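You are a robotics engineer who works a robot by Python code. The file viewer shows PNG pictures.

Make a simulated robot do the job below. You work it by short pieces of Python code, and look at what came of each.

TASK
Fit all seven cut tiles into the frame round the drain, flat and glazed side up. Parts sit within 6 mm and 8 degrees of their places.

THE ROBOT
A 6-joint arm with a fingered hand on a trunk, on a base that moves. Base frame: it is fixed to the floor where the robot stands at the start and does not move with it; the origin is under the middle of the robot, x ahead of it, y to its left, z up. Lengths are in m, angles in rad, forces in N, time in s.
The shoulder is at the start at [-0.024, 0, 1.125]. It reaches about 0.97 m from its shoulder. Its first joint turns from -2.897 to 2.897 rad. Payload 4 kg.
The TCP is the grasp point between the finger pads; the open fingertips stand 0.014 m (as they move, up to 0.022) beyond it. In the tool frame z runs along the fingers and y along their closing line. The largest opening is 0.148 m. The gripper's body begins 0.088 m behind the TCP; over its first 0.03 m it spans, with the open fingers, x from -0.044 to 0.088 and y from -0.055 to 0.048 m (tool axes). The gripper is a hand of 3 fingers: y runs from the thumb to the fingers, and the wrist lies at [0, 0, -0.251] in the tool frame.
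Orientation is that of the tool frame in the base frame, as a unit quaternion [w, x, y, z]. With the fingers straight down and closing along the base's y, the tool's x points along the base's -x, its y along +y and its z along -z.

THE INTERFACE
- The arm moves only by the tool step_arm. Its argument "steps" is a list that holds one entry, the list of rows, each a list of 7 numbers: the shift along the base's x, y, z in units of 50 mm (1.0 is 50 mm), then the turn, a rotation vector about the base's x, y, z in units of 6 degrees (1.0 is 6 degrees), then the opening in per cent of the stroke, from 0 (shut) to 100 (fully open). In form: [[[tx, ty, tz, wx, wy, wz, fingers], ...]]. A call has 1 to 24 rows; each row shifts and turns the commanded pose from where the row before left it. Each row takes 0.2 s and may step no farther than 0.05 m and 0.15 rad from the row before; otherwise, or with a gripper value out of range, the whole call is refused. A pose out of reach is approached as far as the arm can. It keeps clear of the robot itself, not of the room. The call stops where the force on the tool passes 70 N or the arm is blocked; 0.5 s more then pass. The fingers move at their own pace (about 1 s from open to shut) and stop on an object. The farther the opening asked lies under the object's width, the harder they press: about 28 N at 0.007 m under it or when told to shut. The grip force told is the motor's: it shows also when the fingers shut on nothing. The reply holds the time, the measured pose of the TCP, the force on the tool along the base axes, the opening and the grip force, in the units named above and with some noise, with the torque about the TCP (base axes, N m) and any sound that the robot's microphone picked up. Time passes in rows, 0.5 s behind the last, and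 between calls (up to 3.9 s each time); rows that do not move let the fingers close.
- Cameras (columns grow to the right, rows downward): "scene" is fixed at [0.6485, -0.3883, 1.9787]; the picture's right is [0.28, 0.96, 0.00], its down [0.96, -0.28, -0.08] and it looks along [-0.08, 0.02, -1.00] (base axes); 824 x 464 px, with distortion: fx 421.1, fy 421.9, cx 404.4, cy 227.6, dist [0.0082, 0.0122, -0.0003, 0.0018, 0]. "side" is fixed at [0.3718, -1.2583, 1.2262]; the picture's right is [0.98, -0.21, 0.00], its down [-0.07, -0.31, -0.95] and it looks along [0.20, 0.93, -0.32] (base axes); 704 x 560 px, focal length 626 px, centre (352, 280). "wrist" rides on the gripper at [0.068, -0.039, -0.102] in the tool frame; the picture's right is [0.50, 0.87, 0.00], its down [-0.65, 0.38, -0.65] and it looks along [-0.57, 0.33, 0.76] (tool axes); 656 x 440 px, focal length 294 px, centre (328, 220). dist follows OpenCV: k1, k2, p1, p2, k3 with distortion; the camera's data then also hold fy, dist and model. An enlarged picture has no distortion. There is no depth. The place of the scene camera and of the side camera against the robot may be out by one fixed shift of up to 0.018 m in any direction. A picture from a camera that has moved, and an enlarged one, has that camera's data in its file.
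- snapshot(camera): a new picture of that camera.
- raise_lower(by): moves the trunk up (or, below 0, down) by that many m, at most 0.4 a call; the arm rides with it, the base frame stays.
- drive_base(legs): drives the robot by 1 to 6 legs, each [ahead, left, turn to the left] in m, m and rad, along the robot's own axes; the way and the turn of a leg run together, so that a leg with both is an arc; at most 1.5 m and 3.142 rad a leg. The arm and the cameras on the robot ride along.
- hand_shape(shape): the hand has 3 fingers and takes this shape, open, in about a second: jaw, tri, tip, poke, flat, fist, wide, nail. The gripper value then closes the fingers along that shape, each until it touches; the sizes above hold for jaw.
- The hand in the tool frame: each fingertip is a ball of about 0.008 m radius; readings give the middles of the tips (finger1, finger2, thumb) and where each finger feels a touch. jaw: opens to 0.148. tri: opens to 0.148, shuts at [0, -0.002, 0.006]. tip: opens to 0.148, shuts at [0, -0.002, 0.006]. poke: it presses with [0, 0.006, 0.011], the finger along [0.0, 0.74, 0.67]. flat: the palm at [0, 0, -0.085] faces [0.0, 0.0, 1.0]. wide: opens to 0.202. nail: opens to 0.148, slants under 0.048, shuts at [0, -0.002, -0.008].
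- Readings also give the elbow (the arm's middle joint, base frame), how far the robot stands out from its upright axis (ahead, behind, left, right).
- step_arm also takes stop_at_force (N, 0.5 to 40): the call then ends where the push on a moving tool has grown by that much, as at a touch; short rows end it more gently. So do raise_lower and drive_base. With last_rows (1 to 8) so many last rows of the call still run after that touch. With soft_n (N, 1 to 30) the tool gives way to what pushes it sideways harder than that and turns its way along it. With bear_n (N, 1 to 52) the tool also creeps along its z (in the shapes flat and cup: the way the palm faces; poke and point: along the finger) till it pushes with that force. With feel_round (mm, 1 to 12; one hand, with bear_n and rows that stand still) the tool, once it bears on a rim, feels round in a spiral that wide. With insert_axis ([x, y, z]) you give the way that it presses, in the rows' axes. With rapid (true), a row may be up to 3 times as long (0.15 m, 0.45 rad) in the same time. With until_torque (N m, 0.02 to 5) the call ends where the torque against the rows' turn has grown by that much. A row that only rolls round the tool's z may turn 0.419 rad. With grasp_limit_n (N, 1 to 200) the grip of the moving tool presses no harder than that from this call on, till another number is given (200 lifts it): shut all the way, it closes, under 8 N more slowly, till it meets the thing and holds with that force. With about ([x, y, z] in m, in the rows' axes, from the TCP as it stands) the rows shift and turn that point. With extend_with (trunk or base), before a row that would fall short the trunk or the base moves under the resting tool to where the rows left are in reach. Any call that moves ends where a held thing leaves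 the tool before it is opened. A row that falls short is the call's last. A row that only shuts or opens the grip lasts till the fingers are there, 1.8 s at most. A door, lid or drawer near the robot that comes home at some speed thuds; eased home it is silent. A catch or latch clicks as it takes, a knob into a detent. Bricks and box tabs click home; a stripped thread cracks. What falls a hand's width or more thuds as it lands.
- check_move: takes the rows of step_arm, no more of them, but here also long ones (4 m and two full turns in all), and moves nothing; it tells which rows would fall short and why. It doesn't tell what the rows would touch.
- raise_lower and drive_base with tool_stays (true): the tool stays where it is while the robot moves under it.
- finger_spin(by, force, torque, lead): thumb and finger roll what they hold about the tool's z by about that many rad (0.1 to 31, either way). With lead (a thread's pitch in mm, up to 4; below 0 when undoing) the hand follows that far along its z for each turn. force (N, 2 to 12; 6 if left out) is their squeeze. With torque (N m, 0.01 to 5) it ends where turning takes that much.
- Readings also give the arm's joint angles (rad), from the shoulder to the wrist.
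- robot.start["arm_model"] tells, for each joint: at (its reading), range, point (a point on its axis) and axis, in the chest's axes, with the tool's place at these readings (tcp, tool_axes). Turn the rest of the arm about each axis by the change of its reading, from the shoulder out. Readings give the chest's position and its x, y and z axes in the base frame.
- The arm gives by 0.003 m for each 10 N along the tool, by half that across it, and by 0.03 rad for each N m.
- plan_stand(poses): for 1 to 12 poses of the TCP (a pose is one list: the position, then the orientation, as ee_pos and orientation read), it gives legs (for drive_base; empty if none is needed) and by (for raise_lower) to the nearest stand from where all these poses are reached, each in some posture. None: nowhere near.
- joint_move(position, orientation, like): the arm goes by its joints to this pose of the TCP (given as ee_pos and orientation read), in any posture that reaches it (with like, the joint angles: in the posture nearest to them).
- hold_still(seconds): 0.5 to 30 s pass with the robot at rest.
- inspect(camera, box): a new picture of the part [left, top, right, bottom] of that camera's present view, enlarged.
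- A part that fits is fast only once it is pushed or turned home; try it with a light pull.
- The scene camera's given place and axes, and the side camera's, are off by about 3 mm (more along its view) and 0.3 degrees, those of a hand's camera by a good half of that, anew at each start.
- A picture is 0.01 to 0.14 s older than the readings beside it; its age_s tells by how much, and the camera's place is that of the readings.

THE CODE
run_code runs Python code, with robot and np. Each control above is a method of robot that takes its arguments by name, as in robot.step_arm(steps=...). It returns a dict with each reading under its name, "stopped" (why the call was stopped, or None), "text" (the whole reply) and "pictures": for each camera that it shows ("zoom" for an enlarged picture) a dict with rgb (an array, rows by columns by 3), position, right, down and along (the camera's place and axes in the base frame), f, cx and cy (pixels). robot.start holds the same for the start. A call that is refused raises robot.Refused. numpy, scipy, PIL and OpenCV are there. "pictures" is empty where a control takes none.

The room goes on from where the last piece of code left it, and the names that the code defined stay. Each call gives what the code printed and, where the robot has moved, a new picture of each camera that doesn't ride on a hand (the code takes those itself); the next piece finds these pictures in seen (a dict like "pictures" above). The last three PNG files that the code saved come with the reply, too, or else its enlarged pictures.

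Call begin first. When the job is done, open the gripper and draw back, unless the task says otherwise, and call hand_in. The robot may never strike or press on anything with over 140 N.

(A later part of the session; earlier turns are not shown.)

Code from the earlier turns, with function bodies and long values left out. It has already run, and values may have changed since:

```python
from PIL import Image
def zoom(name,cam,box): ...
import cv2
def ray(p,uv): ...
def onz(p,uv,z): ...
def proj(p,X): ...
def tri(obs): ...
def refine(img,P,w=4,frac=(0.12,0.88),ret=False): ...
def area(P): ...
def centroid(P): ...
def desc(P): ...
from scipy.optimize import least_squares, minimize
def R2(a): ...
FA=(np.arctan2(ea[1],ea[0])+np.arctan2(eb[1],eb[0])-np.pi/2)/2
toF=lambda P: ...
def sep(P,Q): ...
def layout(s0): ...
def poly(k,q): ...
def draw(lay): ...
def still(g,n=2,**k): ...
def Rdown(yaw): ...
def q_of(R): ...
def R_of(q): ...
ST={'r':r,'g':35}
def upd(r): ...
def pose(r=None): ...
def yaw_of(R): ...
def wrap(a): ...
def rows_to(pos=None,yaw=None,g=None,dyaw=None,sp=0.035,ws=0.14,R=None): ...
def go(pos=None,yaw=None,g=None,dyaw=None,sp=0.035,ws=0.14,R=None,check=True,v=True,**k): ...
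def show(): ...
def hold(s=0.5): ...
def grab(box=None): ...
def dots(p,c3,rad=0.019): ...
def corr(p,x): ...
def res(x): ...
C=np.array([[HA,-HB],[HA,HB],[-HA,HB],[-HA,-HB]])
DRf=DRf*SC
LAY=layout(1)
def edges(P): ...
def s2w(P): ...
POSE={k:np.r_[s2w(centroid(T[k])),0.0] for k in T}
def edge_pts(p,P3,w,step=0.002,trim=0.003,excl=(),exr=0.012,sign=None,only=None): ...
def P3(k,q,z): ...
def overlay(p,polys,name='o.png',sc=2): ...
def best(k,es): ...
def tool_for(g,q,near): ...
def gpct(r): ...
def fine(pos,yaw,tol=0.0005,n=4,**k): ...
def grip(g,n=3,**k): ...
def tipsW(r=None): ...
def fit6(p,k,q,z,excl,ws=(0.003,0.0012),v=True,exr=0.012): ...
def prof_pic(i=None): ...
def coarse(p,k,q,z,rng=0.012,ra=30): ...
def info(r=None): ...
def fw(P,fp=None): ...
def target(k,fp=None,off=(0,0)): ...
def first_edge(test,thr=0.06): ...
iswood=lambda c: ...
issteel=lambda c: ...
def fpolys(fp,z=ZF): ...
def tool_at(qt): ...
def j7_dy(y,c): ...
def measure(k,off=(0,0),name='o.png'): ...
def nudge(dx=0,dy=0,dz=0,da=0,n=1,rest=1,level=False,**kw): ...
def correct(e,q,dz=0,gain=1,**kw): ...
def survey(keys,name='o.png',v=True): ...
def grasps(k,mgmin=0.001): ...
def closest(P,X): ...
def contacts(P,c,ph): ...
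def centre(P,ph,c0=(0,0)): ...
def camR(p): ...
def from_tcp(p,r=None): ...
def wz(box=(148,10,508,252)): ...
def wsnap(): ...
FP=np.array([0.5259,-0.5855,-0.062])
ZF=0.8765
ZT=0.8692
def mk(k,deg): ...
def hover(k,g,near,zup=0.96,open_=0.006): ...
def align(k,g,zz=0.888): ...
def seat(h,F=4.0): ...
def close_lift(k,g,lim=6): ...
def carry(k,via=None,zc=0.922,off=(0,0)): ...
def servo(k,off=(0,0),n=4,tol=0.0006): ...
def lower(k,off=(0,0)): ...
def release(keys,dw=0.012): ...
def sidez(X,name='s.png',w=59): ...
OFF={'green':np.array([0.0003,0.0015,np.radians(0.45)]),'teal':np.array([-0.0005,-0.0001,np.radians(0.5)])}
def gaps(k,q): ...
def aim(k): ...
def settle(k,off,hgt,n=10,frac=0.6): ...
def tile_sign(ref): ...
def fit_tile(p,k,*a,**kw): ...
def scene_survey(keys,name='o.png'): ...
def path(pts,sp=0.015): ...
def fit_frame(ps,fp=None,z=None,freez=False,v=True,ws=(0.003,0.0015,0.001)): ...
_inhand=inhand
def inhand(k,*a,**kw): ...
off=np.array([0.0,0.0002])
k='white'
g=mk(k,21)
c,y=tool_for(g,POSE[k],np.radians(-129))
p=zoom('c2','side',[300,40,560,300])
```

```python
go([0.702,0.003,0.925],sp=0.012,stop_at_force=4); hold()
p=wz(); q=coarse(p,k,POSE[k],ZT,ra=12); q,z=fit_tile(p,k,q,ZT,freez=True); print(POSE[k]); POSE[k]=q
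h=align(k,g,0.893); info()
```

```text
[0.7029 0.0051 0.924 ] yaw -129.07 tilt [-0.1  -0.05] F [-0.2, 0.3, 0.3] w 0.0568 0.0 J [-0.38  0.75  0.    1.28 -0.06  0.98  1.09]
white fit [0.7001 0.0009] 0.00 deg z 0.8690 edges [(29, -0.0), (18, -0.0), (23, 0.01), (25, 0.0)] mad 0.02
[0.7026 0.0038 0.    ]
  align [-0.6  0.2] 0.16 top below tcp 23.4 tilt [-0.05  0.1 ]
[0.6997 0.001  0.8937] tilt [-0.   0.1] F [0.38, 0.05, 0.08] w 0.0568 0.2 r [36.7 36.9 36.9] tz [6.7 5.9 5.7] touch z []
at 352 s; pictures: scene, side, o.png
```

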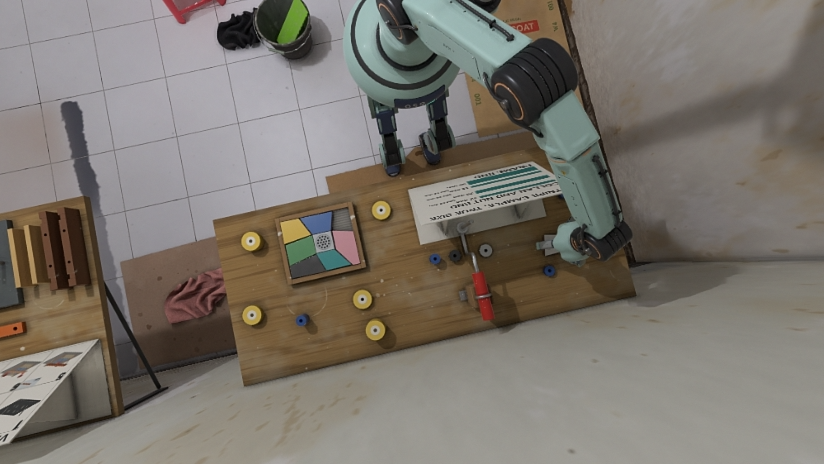

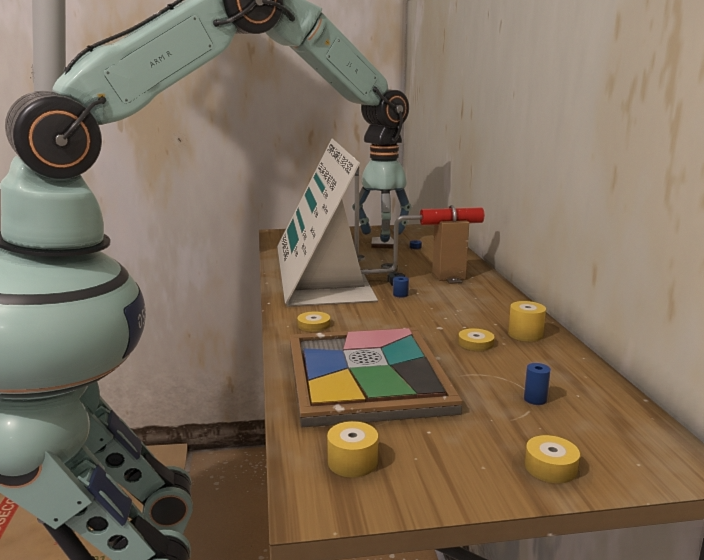

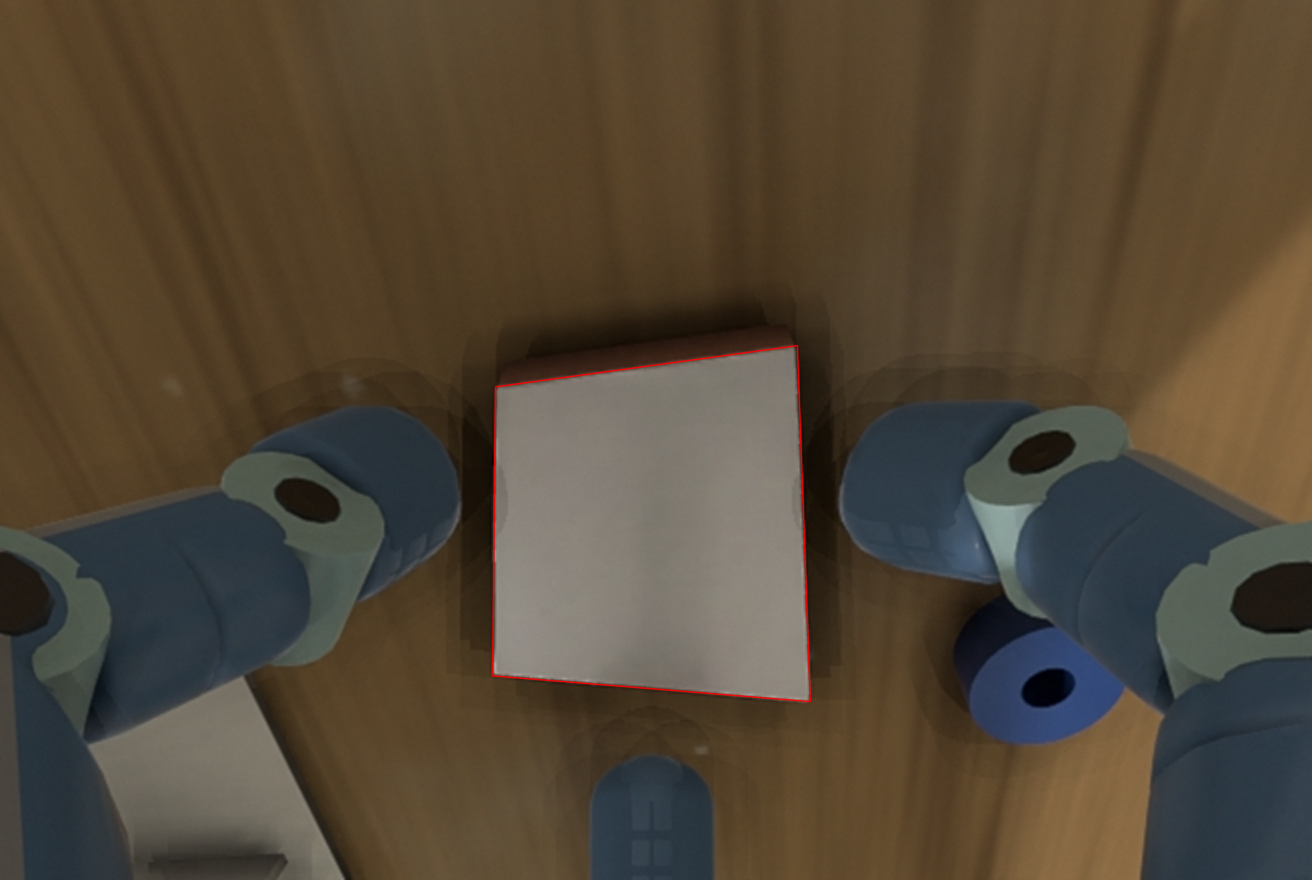

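```python
nudge(-0.0004,0,0); seat(h,F=4.5); close_lift(k,g); hold(3); info(); _=inhand(k)
```

```text
[0.7001 0.0005 0.8756] tilt [0.1 0. ] F [-0.09, 0.42, 0.68] w 0.0571 0.0 r [36.7 36.9 36.9] tz [6.7 6.5 5.7] touch z [] 
[0.7001 0.0005 0.8754] tilt [0.1 0. ] F [-0.28, 0.45, 2.23] w 0.0574 0.1 r [36.7 36.9 36.9] tz [6.7 6.5 5.7] touch z [15.1, 14.7, None] 
[0.6985 0.001  0.8751] tilt [-0.1  0.2] F [-0.17, 0.04, 4.62] w 0.0585 0.1 r [36.9 37.6 36.9] tz [4.6 7.1 5.7] touch z [None, 15.0, 14.9] 
[0.6985 0.0015 0.8754] tilt [-0.   0.1] F [0.46, -1.03, 5.0] w 0.0459 5.7 r [33.4 32.2 30.6] tz [6.1 6.2 6.1] touch z [8.9, 9.6, 5.8] 
white flat fit [0.7004 0.0019] -0.29 z 0.8703 | 6dof [0.7003 0.0018 0.8701] yaw,tilt [-0.04 -0.36 -0.61] mad 0.04 [37 35 24 29]
  in hand [-1.51  1.21] 128.53 top below tcp 5.12
[0.6991 0.0007 0.8873] tilt [-0.3  0.3] F [0.06, -0.15, -0.54] w 0.0458 6.3 r [31.6 31.1 30.6] tz [6.5 6.  6.1] touch z [5.5, 4.8, 5.8] 
white flat fit [0.7009 0.0018] 0.60 z 0.8825 | 6dof [0.7008 0.0016 0.8821] yaw,tilt [ 0.81 -0.51 -0.35] mad 0.03 [35 35 23 30]
  in hand [-2.    0.72] 129.42 top below tcp 4.81
[0.699  0.0007 0.8871] tilt [-0.3  0.3] F [0.08, 0.0, -0.4] w 0.0459 5.9 r [31.6 31.1 30.6] tz [6.5 6.  6.1] touch z [5.6, 6.5, 5.9] 
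white flat fit [0.7008 0.0016] 0.74 z 0.8819 | 6dof [0.7008 0.0015 0.8817] yaw,tilt [ 0.92 -0.28 -0.37] mad 0.04 [35 35 24 29]
  in hand [-1.88  0.84] 129.56 top below tcp 5.20
at 364 s; pictures: scene, side, o.png
```

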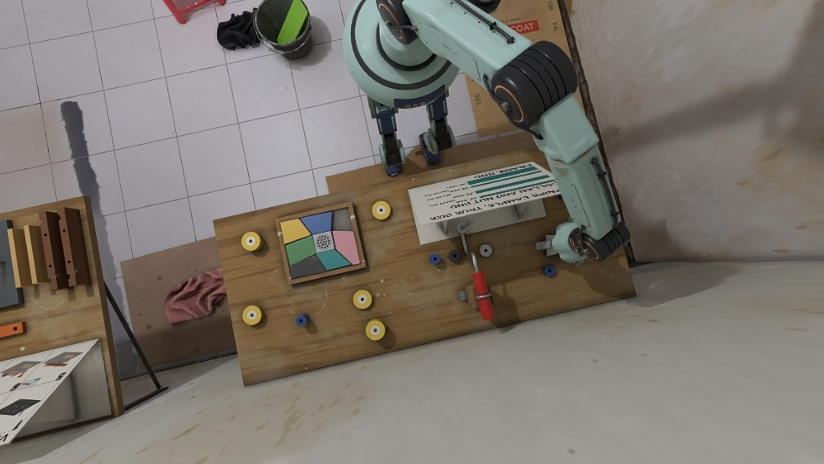

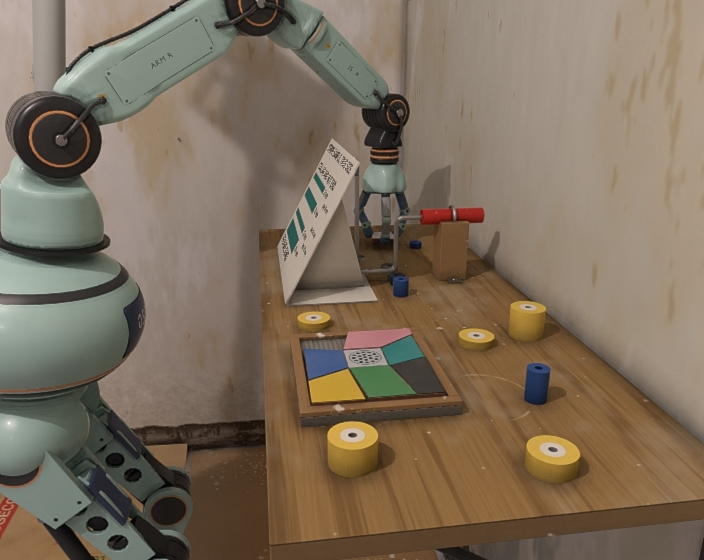

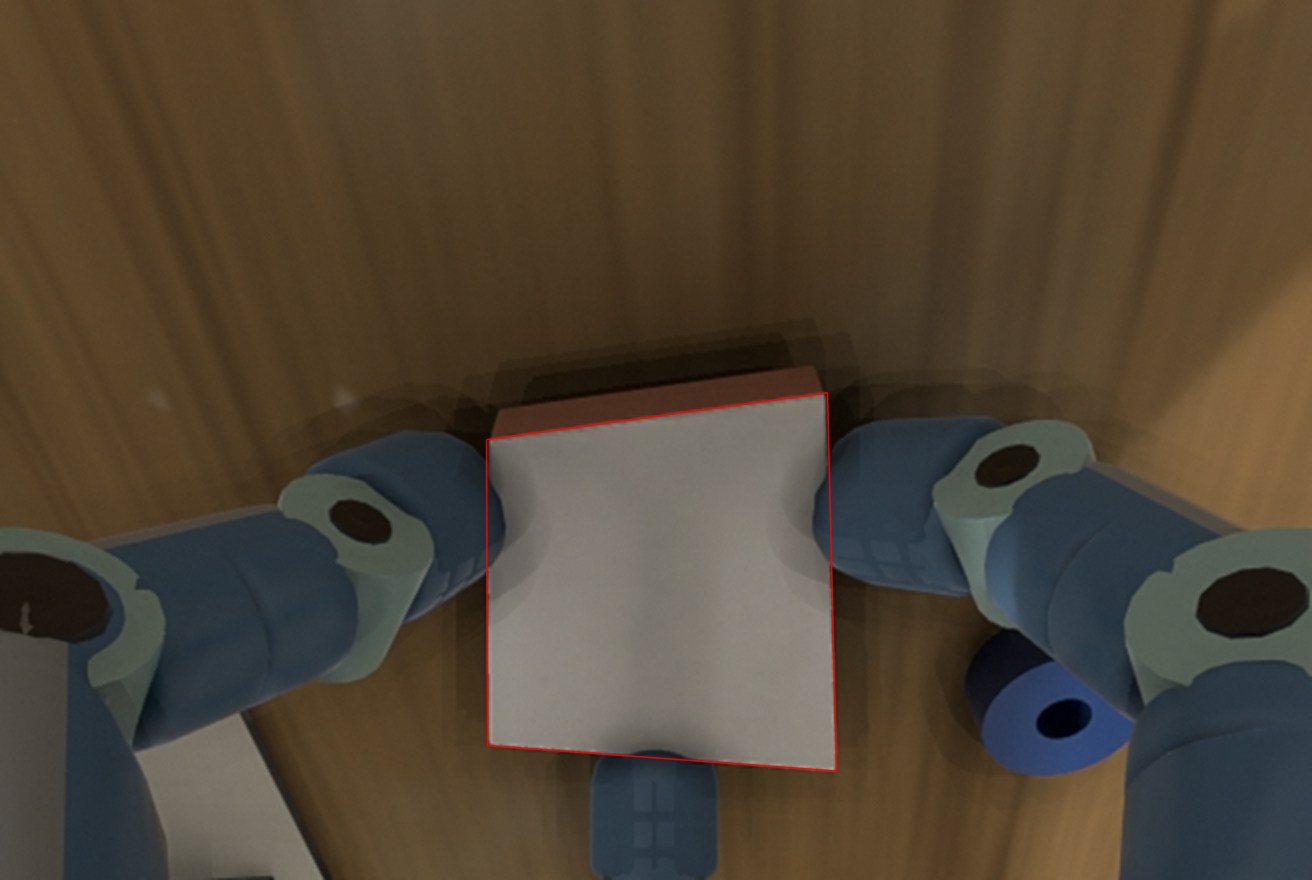

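```python
off=aim(k)
path([[0.702,0.0,0.92],[0.745,-0.10,0.94],[0.745,-0.125,1.027]],sp=0.011); path([[0.745,-0.34,1.027],[0.72,-0.45,0.935]],sp=0.016)
carry(k,via=(0.60,-0.54),zc=0.925,off=off); servo(k,off,n=3,tol=0.0008)
```

```text
aim [0.2  0.49] {'fa': np.float64(2.2), 'fb': np.float64(1.5), 'drain': np.float64(3.1), 'blue': np.float64(1.5), 'pink': np.float64(1.8)}
[ 0.7023 -0.0012  0.9192] tilt [ 0.2 -0.4] F [1.0, -0.1, -0.1] w 0.0459 6.2 r [31.6 31.1 30.6] tz [6.5 6.  6.1] touch z [6.3, 5.8, 6.3] 
[ 0.744  -0.0998  0.9394] tilt [-0.3 -0.3] F [1.1, -0.8, 0.1] w 0.0462 6.2 r [32.6 31.9 30.6] tz [6.1 5.7 6.1] touch z [6.3, 7.0, 5.9] 
[ 0.7459 -0.1249  1.0279] tilt [-0.   0.4] F [-0.4, -0.1, -0.2] w 0.0462 6.5 r [32.6 31.9 30.6] tz [6.1 5.6 6.1] touch z [6.4, 6.0, 6.5] 
[ 0.7452 -0.3418  1.0271] tilt [ 0.2 -0.2] F [0.2, -0.9, -0.5] w 0.0462 6.0 r [32.6 31.9 30.6] tz [6.1 5.6 6.1] touch z [6.1, 5.9, 6.4] 
[ 0.7188 -0.4478  0.9328] tilt [ 0.2 -0.2] F [0.0, -0.3, -1.3] w 0.0467 5.9 r [32.2 32.7 30.6] tz [5.9 5.1 6.1] touch z [5.3, 5.2, 5.4] 
to [ 0.4858 -0.5172] turn 87.2
[ 0.4861 -0.5179  0.9012] tilt [-0.3 -0. ] F [-0.05, -0.2, -0.76] w 0.0461 6.1 r [33.  32.2 30.6] tz [5.9 6.  6.1] touch z [5.9, 5.3, 6.0] 
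  in hand [-2.08  1.07] 129.91 top below tcp 5.85
frame [ 0.5253 -0.5872] -3.61 z 0.8758 [(138, -0.0), (6, 0.4), None, None, (21, 0.2), (36, -0.1), (39, -0.2), (42, -0.1)] mad 0.09
  to go mm [-0.84 -1.28] deg -0.33 tile bottom over bed 15.5
  in hand [-2.03  1.16] 129.70 top below tcp 5.84
frame [ 0.5252 -0.5866] -3.67 z 0.8772 [(139, -0.0), (7, 0.5), None, None, (21, 0.2), (33, -0.1), (40, -0.1), (42, -0.1)] mad 0.10
  to go mm [-0.98 -0.64] deg 0.44 tile bottom over bed 15.1
  in hand [-2.03  1.1 ] 129.74 top below tcp 5.79
frame [ 0.5264 -0.5853] -3.70 z 0.8771 [(140, -0.0), (6, 0.6), None, None, (21, 0.1), (32, -0.1), (39, -0.1), (41, -0.1)] mad 0.09
  to go mm [0.23 0.08] deg -0.10 tile bottom over bed 14.9
at 383 s; pictures: scene, side, o.png
```

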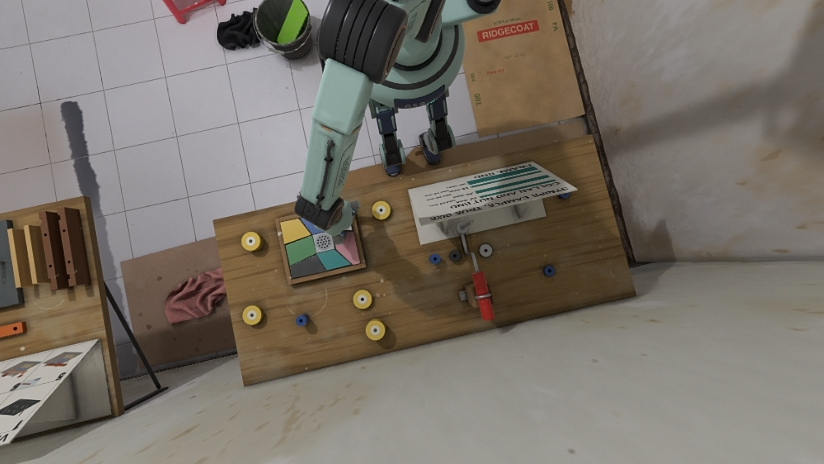

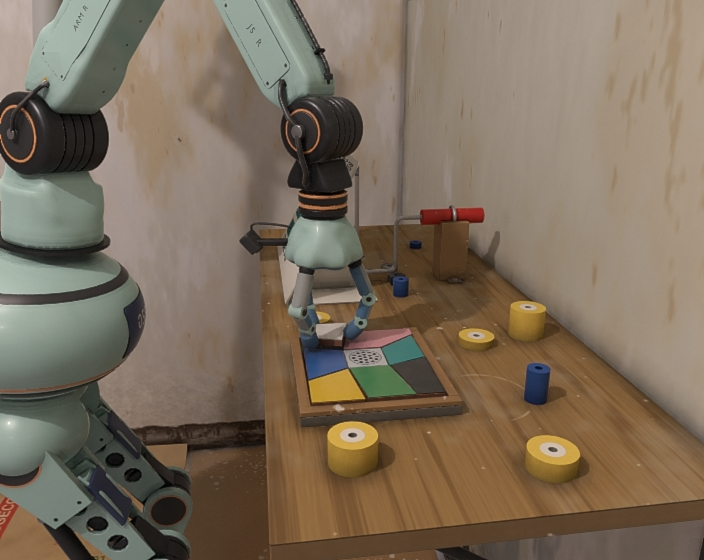

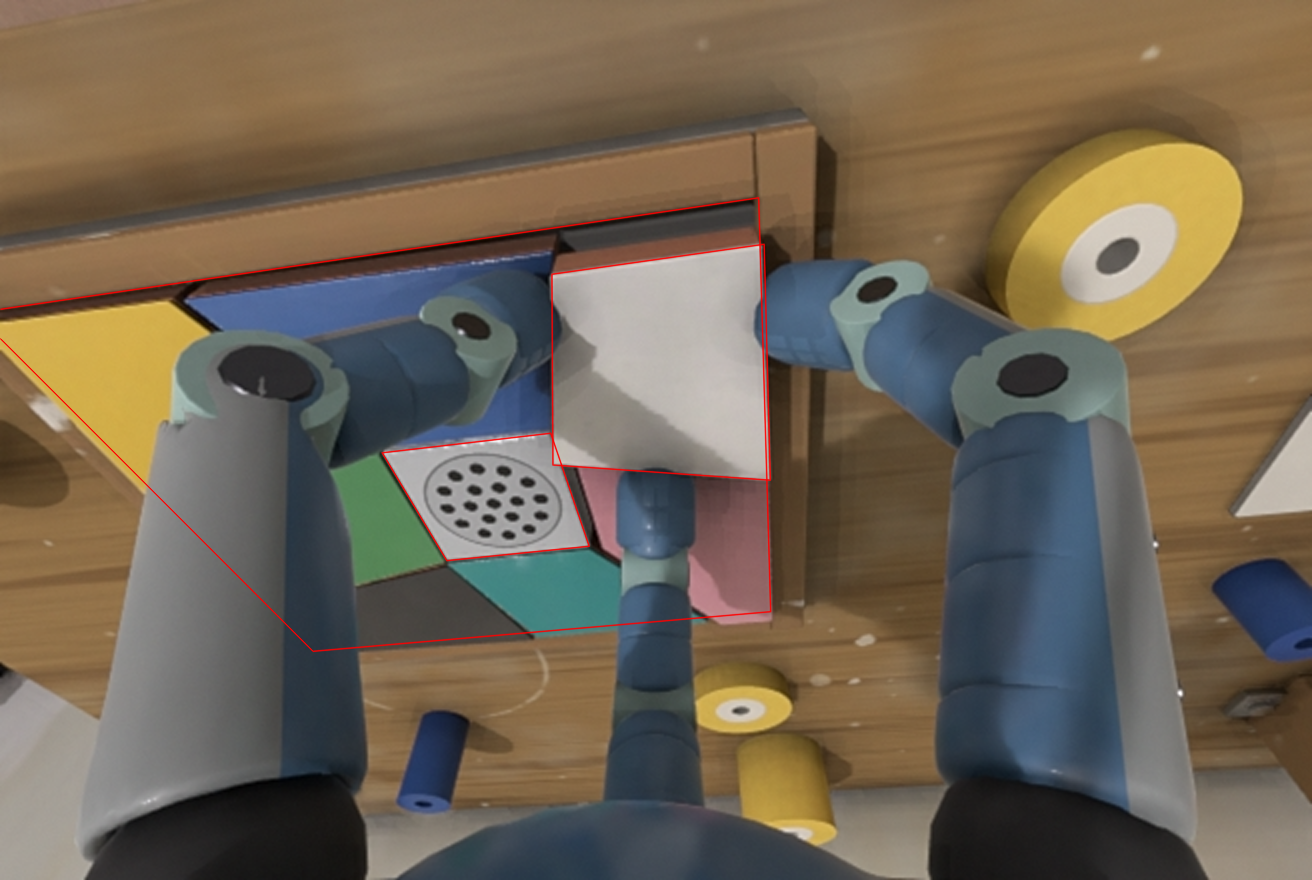

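```python
e,q,z,fp,zf=lower(k,off); hh=z-0.004-zf; nudge(dz=0.0004,rest=2)
if settle(k,off,hh+0.0004,frac=0.72): o=release(['white','blue','pink'],dw=0.010)
```

```text
[ 0.4849 -0.518   0.8982] tilt [-0.1 -0.1] F [-0.1, 0.2, 1.3] w 0.0458 6.1 r [32.4 32.2 30.6] tz [6.  6.  6.1] touch z [5.9, 7.8, 5.5] stopped in row 4: the force on the tool changed by as much as was asked; the commanded pose now lies on the row's line, as far along as the tool got
  in hand [-1.94  1.03] 129.12 top below tcp 5.74
frame [ 0.5252 -0.5859] -3.72 z 0.8772 [(137, -0.0), (6, 0.1), None, None, (20, 0.4), (35, -0.1), (41, 0.1), (39, -0.1)] mad 0.09
  to go mm [0.37 0.26] deg 0.50 tile bottom over bed 11.3
  in hand [-1.91  1.05] 129.19 top below tcp 5.85
  e [0.22 0.31] 0.44 deg  h 11.1  min gap 1.33 of 1.51 blue [-0.52, -0.44, 0.98]
[ 0.485  -0.5179  0.8981] tilt [-0.1 -0.1] F [-0.23, -0.06, 0.72] w 0.0545 0.1 r [36.3 36.2 34.7] tz [6.  6.4 6.1] touch z [None, 15.3, None] 
[]
frame [ 0.5258 -0.5858] -3.54 z 0.8765 [(159, -0.0), (53, 0.7), None, None, (42, 0.2), (44, 0.1), (24, -0.0), (30, 0.0)] mad 0.16
  white off mm [-0.47  0.21] deg 0.81 free z over drain 2.0
  blue off mm [0.62 1.99] deg -0.78 free z over drain 3.4
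  pink off mm [0.81 1.94] deg 0.14 free z over drain 1.6
at 388 s; pictures: scene, side, o.png, s.png
```

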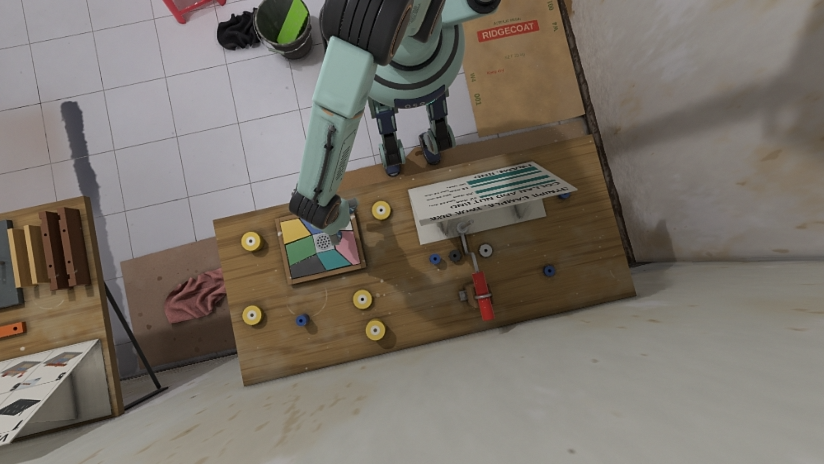

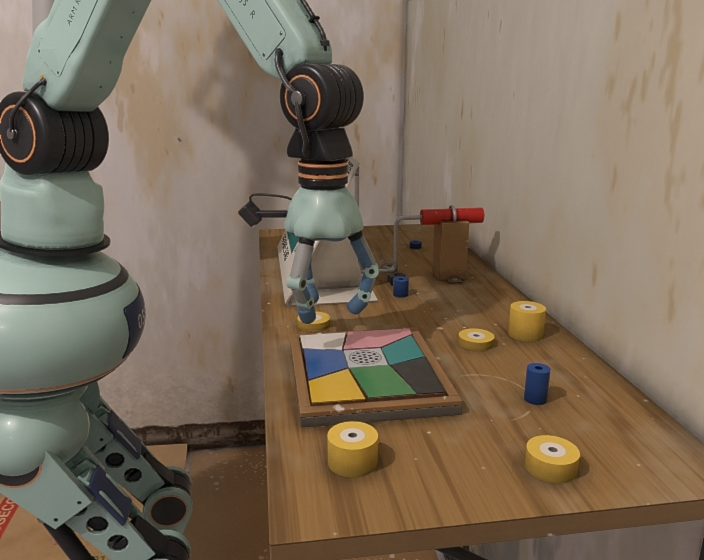

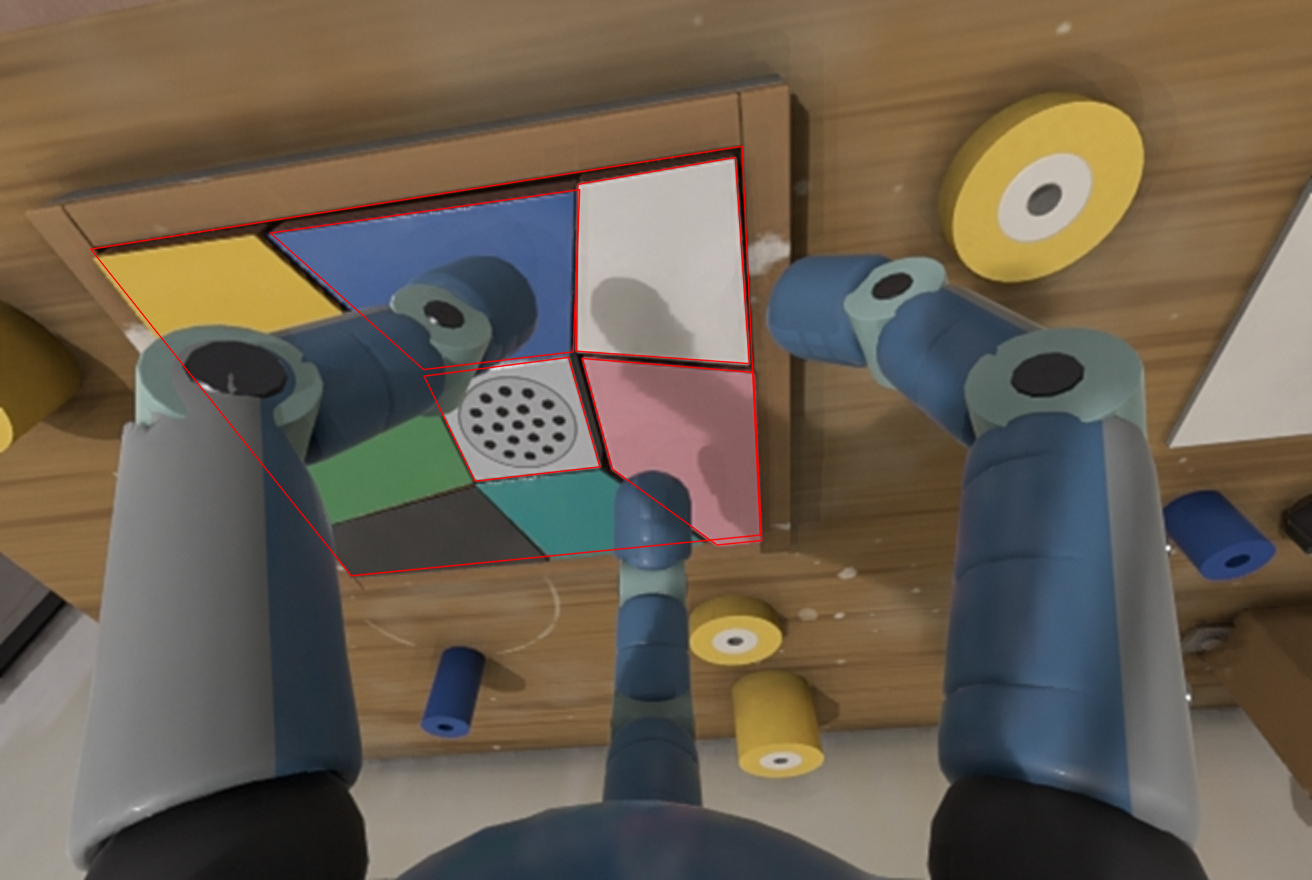

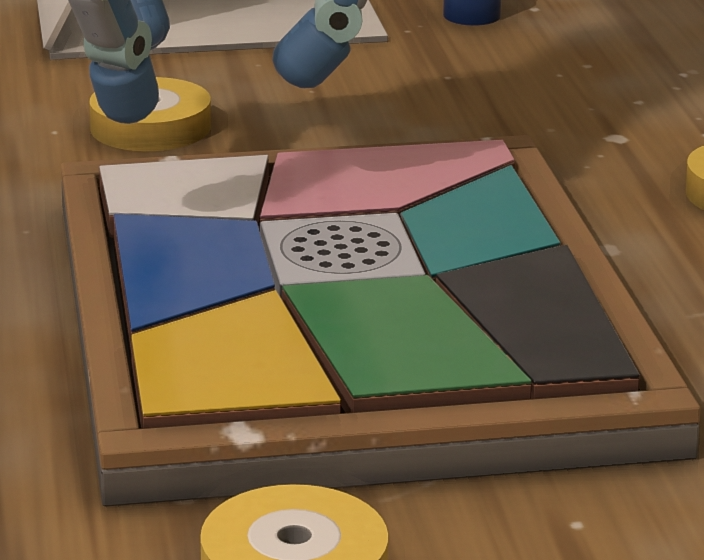

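```python
go([0.49,-0.54,1.03],v=False); go([0.40,-0.66,1.10],g=100,v=False); go([0.27,-0.68,1.15]); hold(3)
ALL=['green','teal','dark','yellow','blue','pink','white']
OFF.update(scene_survey(ALL,'a.png'))
ps=dict(robot.inspect(camera='side',box=[282,300,468,448])['pictures']['zoom']); fp0=np.r_[FP[:2],FA]
ps['position']=np.array(ps['position'])+[-0.0088,-0.0017,-0.0066]
# place the side camera by the drain's holes, then fit each tile's height and tilt at its overhead-measured place
dcw=np.r_[fw(DRf.mean(0),fp0),ZF+0.004]
uvd=np.array([(341,246)])[0]
gray=cv2.cvtColor(ps['rgb'],cv2.COLOR_RGB2GRAY); c0=proj(ps,dcw); yy,xx=np.mgrid[:gray.shape[0],:gray.shape[1]]
m=((gray<75)&(((xx-c0[0])/62)**2+((yy-c0[1])/27)**2<1)).astype(np.uint8); n,lab,st,ce=cv2.connectedComponentsWithStats(m); ok=(st[:,4]>20)&(st[:,4]<120); print('holes',ok.sum())
ps['position']=ps['position']+dcw-np.array([onz(ps,u,dcw[2]) for u in ce[ok]]).mean(0)
polys=[]
for kk in ALL:
    q=np.r_[fw((LAY[kk]+OFF[kk])[:2],fp0),(LAY[kk]+OFF[kk])[2]+FA]; P=P3(kk,q,ZF+0.004); polys.append(P)
    uv=refine(ps['rgb'],proj(ps,P),w=2.5); J=proj(ps,P+[0,0,0.001])-proj(ps,P)
    print(kk,'corner heights over the drain top, mm',(((uv-proj(ps,P))*J).sum(1)/(J*J).sum(1)).round(1))
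overlay(ps,polys,'b.png'); Image.fromarray(ps['rgb']).resize((1408,1120),Image.BICUBIC).save('c.png')
```

```text
[ 0.2707 -0.6805  1.1497] yaw -41.69 tilt [ 0.21 -0.08] F [0.2, -0.7, 0.3] w 0.1477 0.1 J [ 1.34  0.25  0.    1.61  0.14  1.25 -2.22]
  green off mm [0.28 1.21] deg 0.47
  teal off mm [-1.03 -0.69] deg 0.81
  dark off mm [0.23 0.66] deg -0.74
  yellow off mm [-0.23 -0.88] deg -0.86
  blue off mm [1.01 0.6 ] deg -0.70
  pink off mm [0.56 1.67] deg -0.28
  white off mm [-0.36  0.08] deg 0.72
holes 19
green corner heights over the drain top, mm [ 0.5  0.1 -0.3 -0.2]
teal corner heights over the drain top, mm [-0.  -0.  -0.2 -0.3]
dark corner heights over the drain top, mm [ 0.4  0.2 -0.1 -0.2]
yellow corner heights over the drain top, mm [-0.4 -0.3 -0.3 -0.5]
blue corner heights over the drain top, mm [-0.2  0.8  0.2 -0.2]
pink corner heights over the drain top, mm [-0.2 -0.1 -0.2 -0.1 -0.2]
white corner heights over the drain top, mm [-0.2 -0.3 -0.2 -0.1]
at 395 s; pictures: scene, side, a.png, b.png, c.png
```

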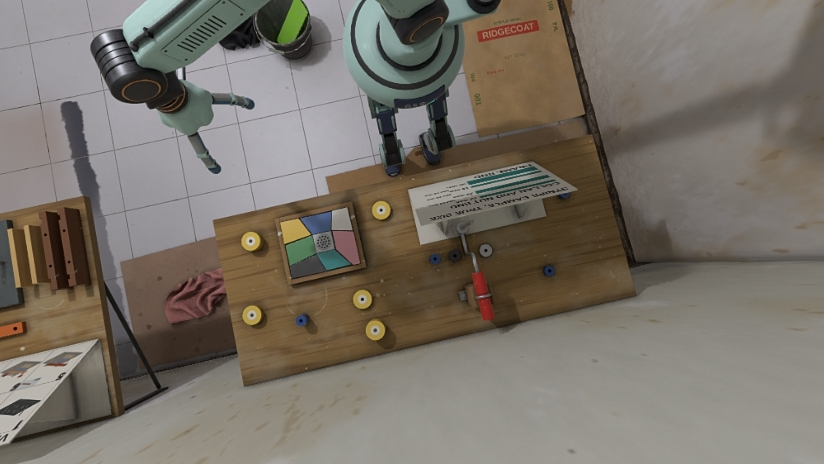

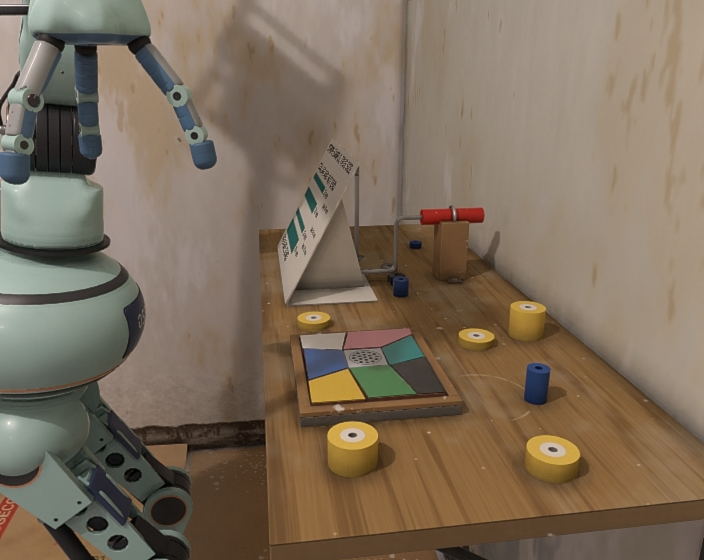

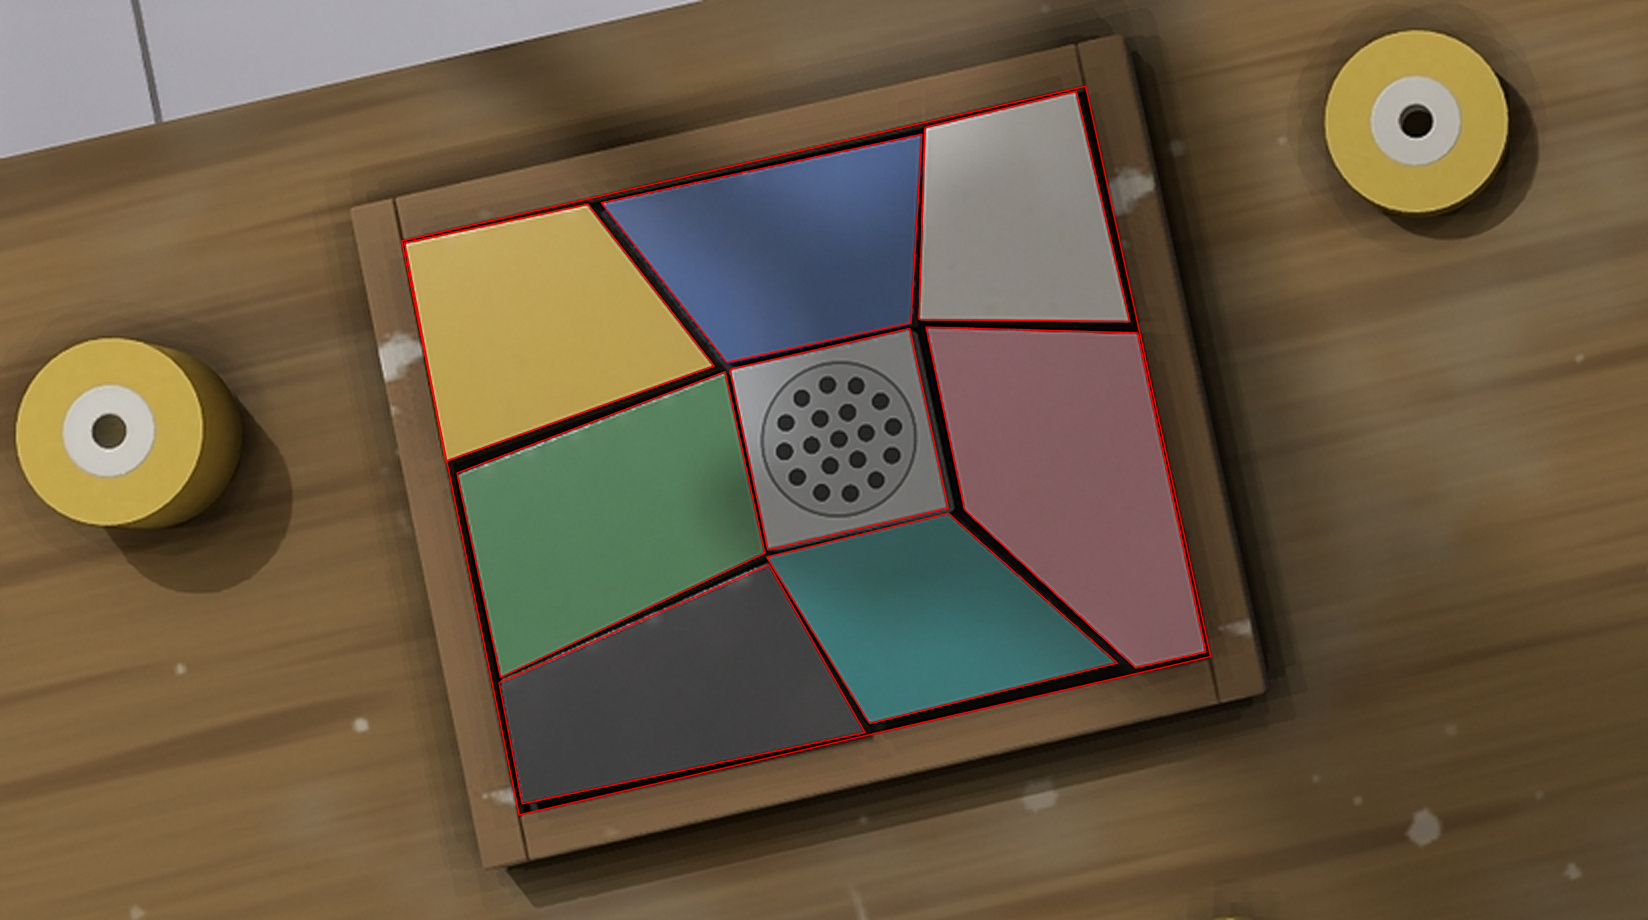

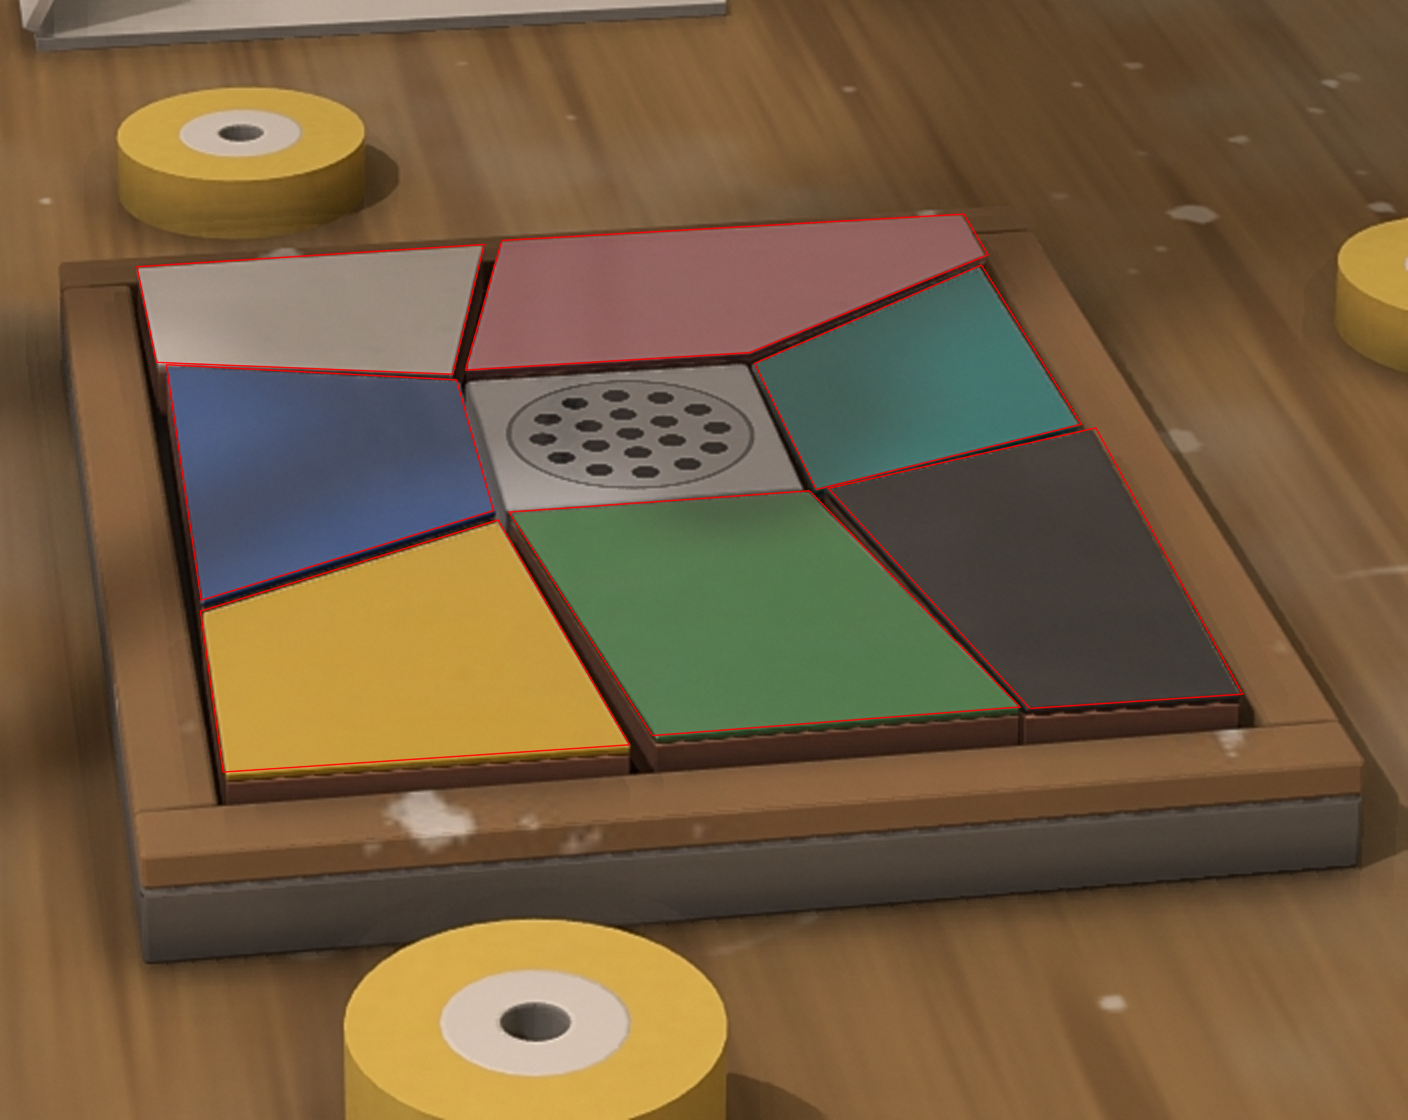

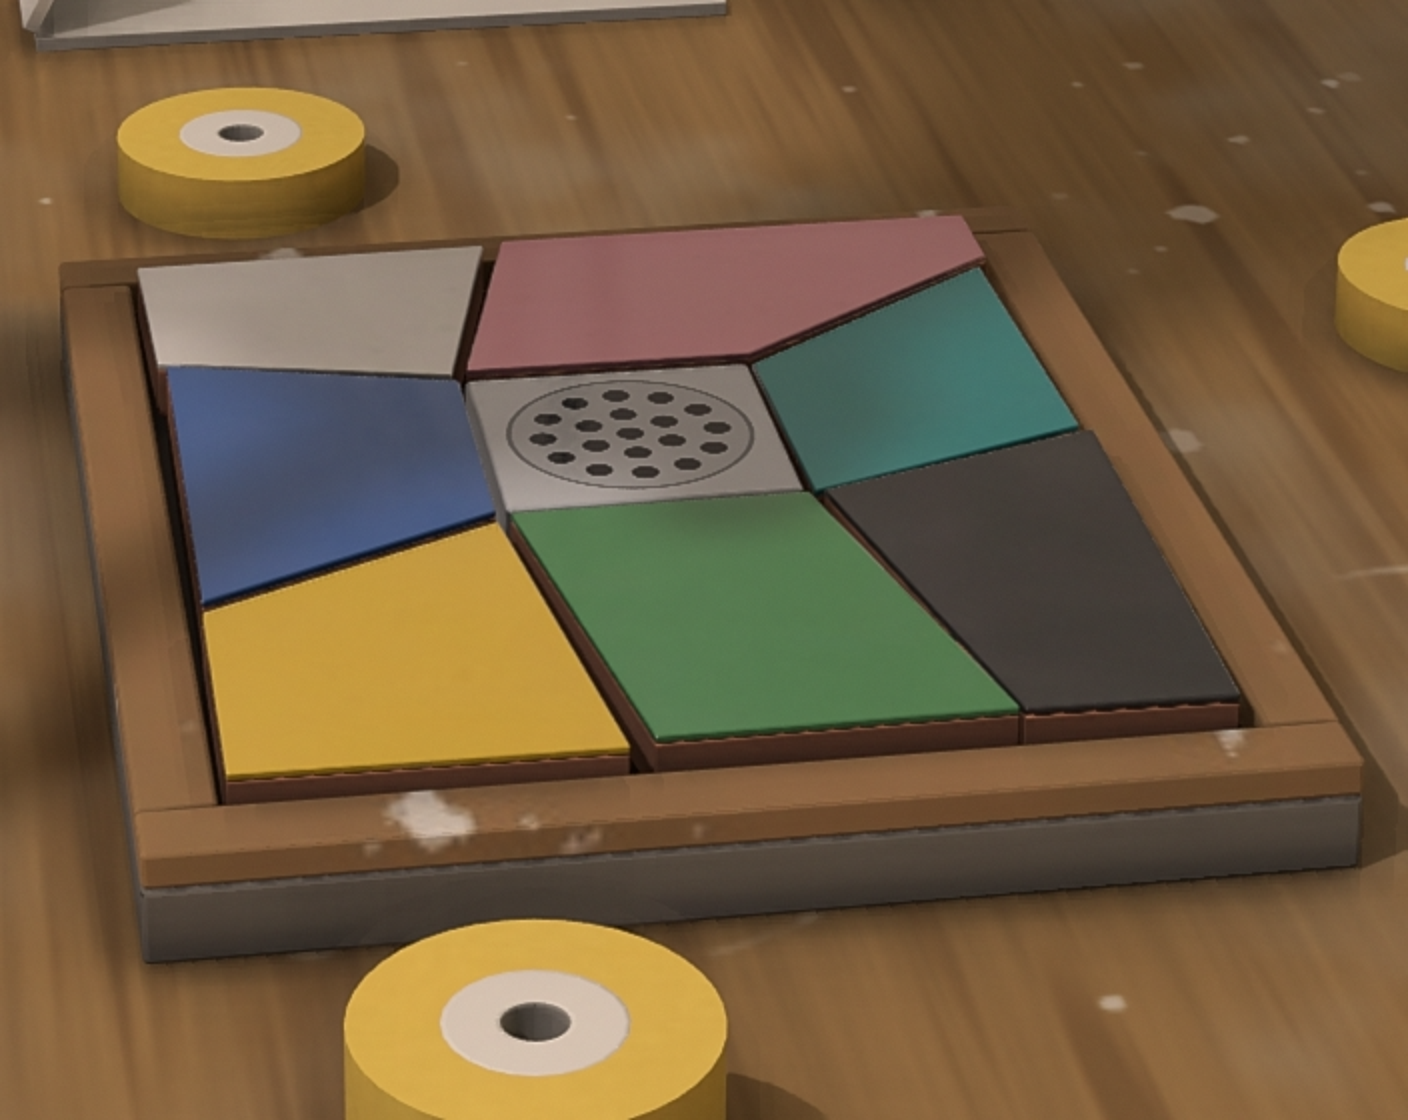

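Request:
hand_in()

```text
Handed in.
```

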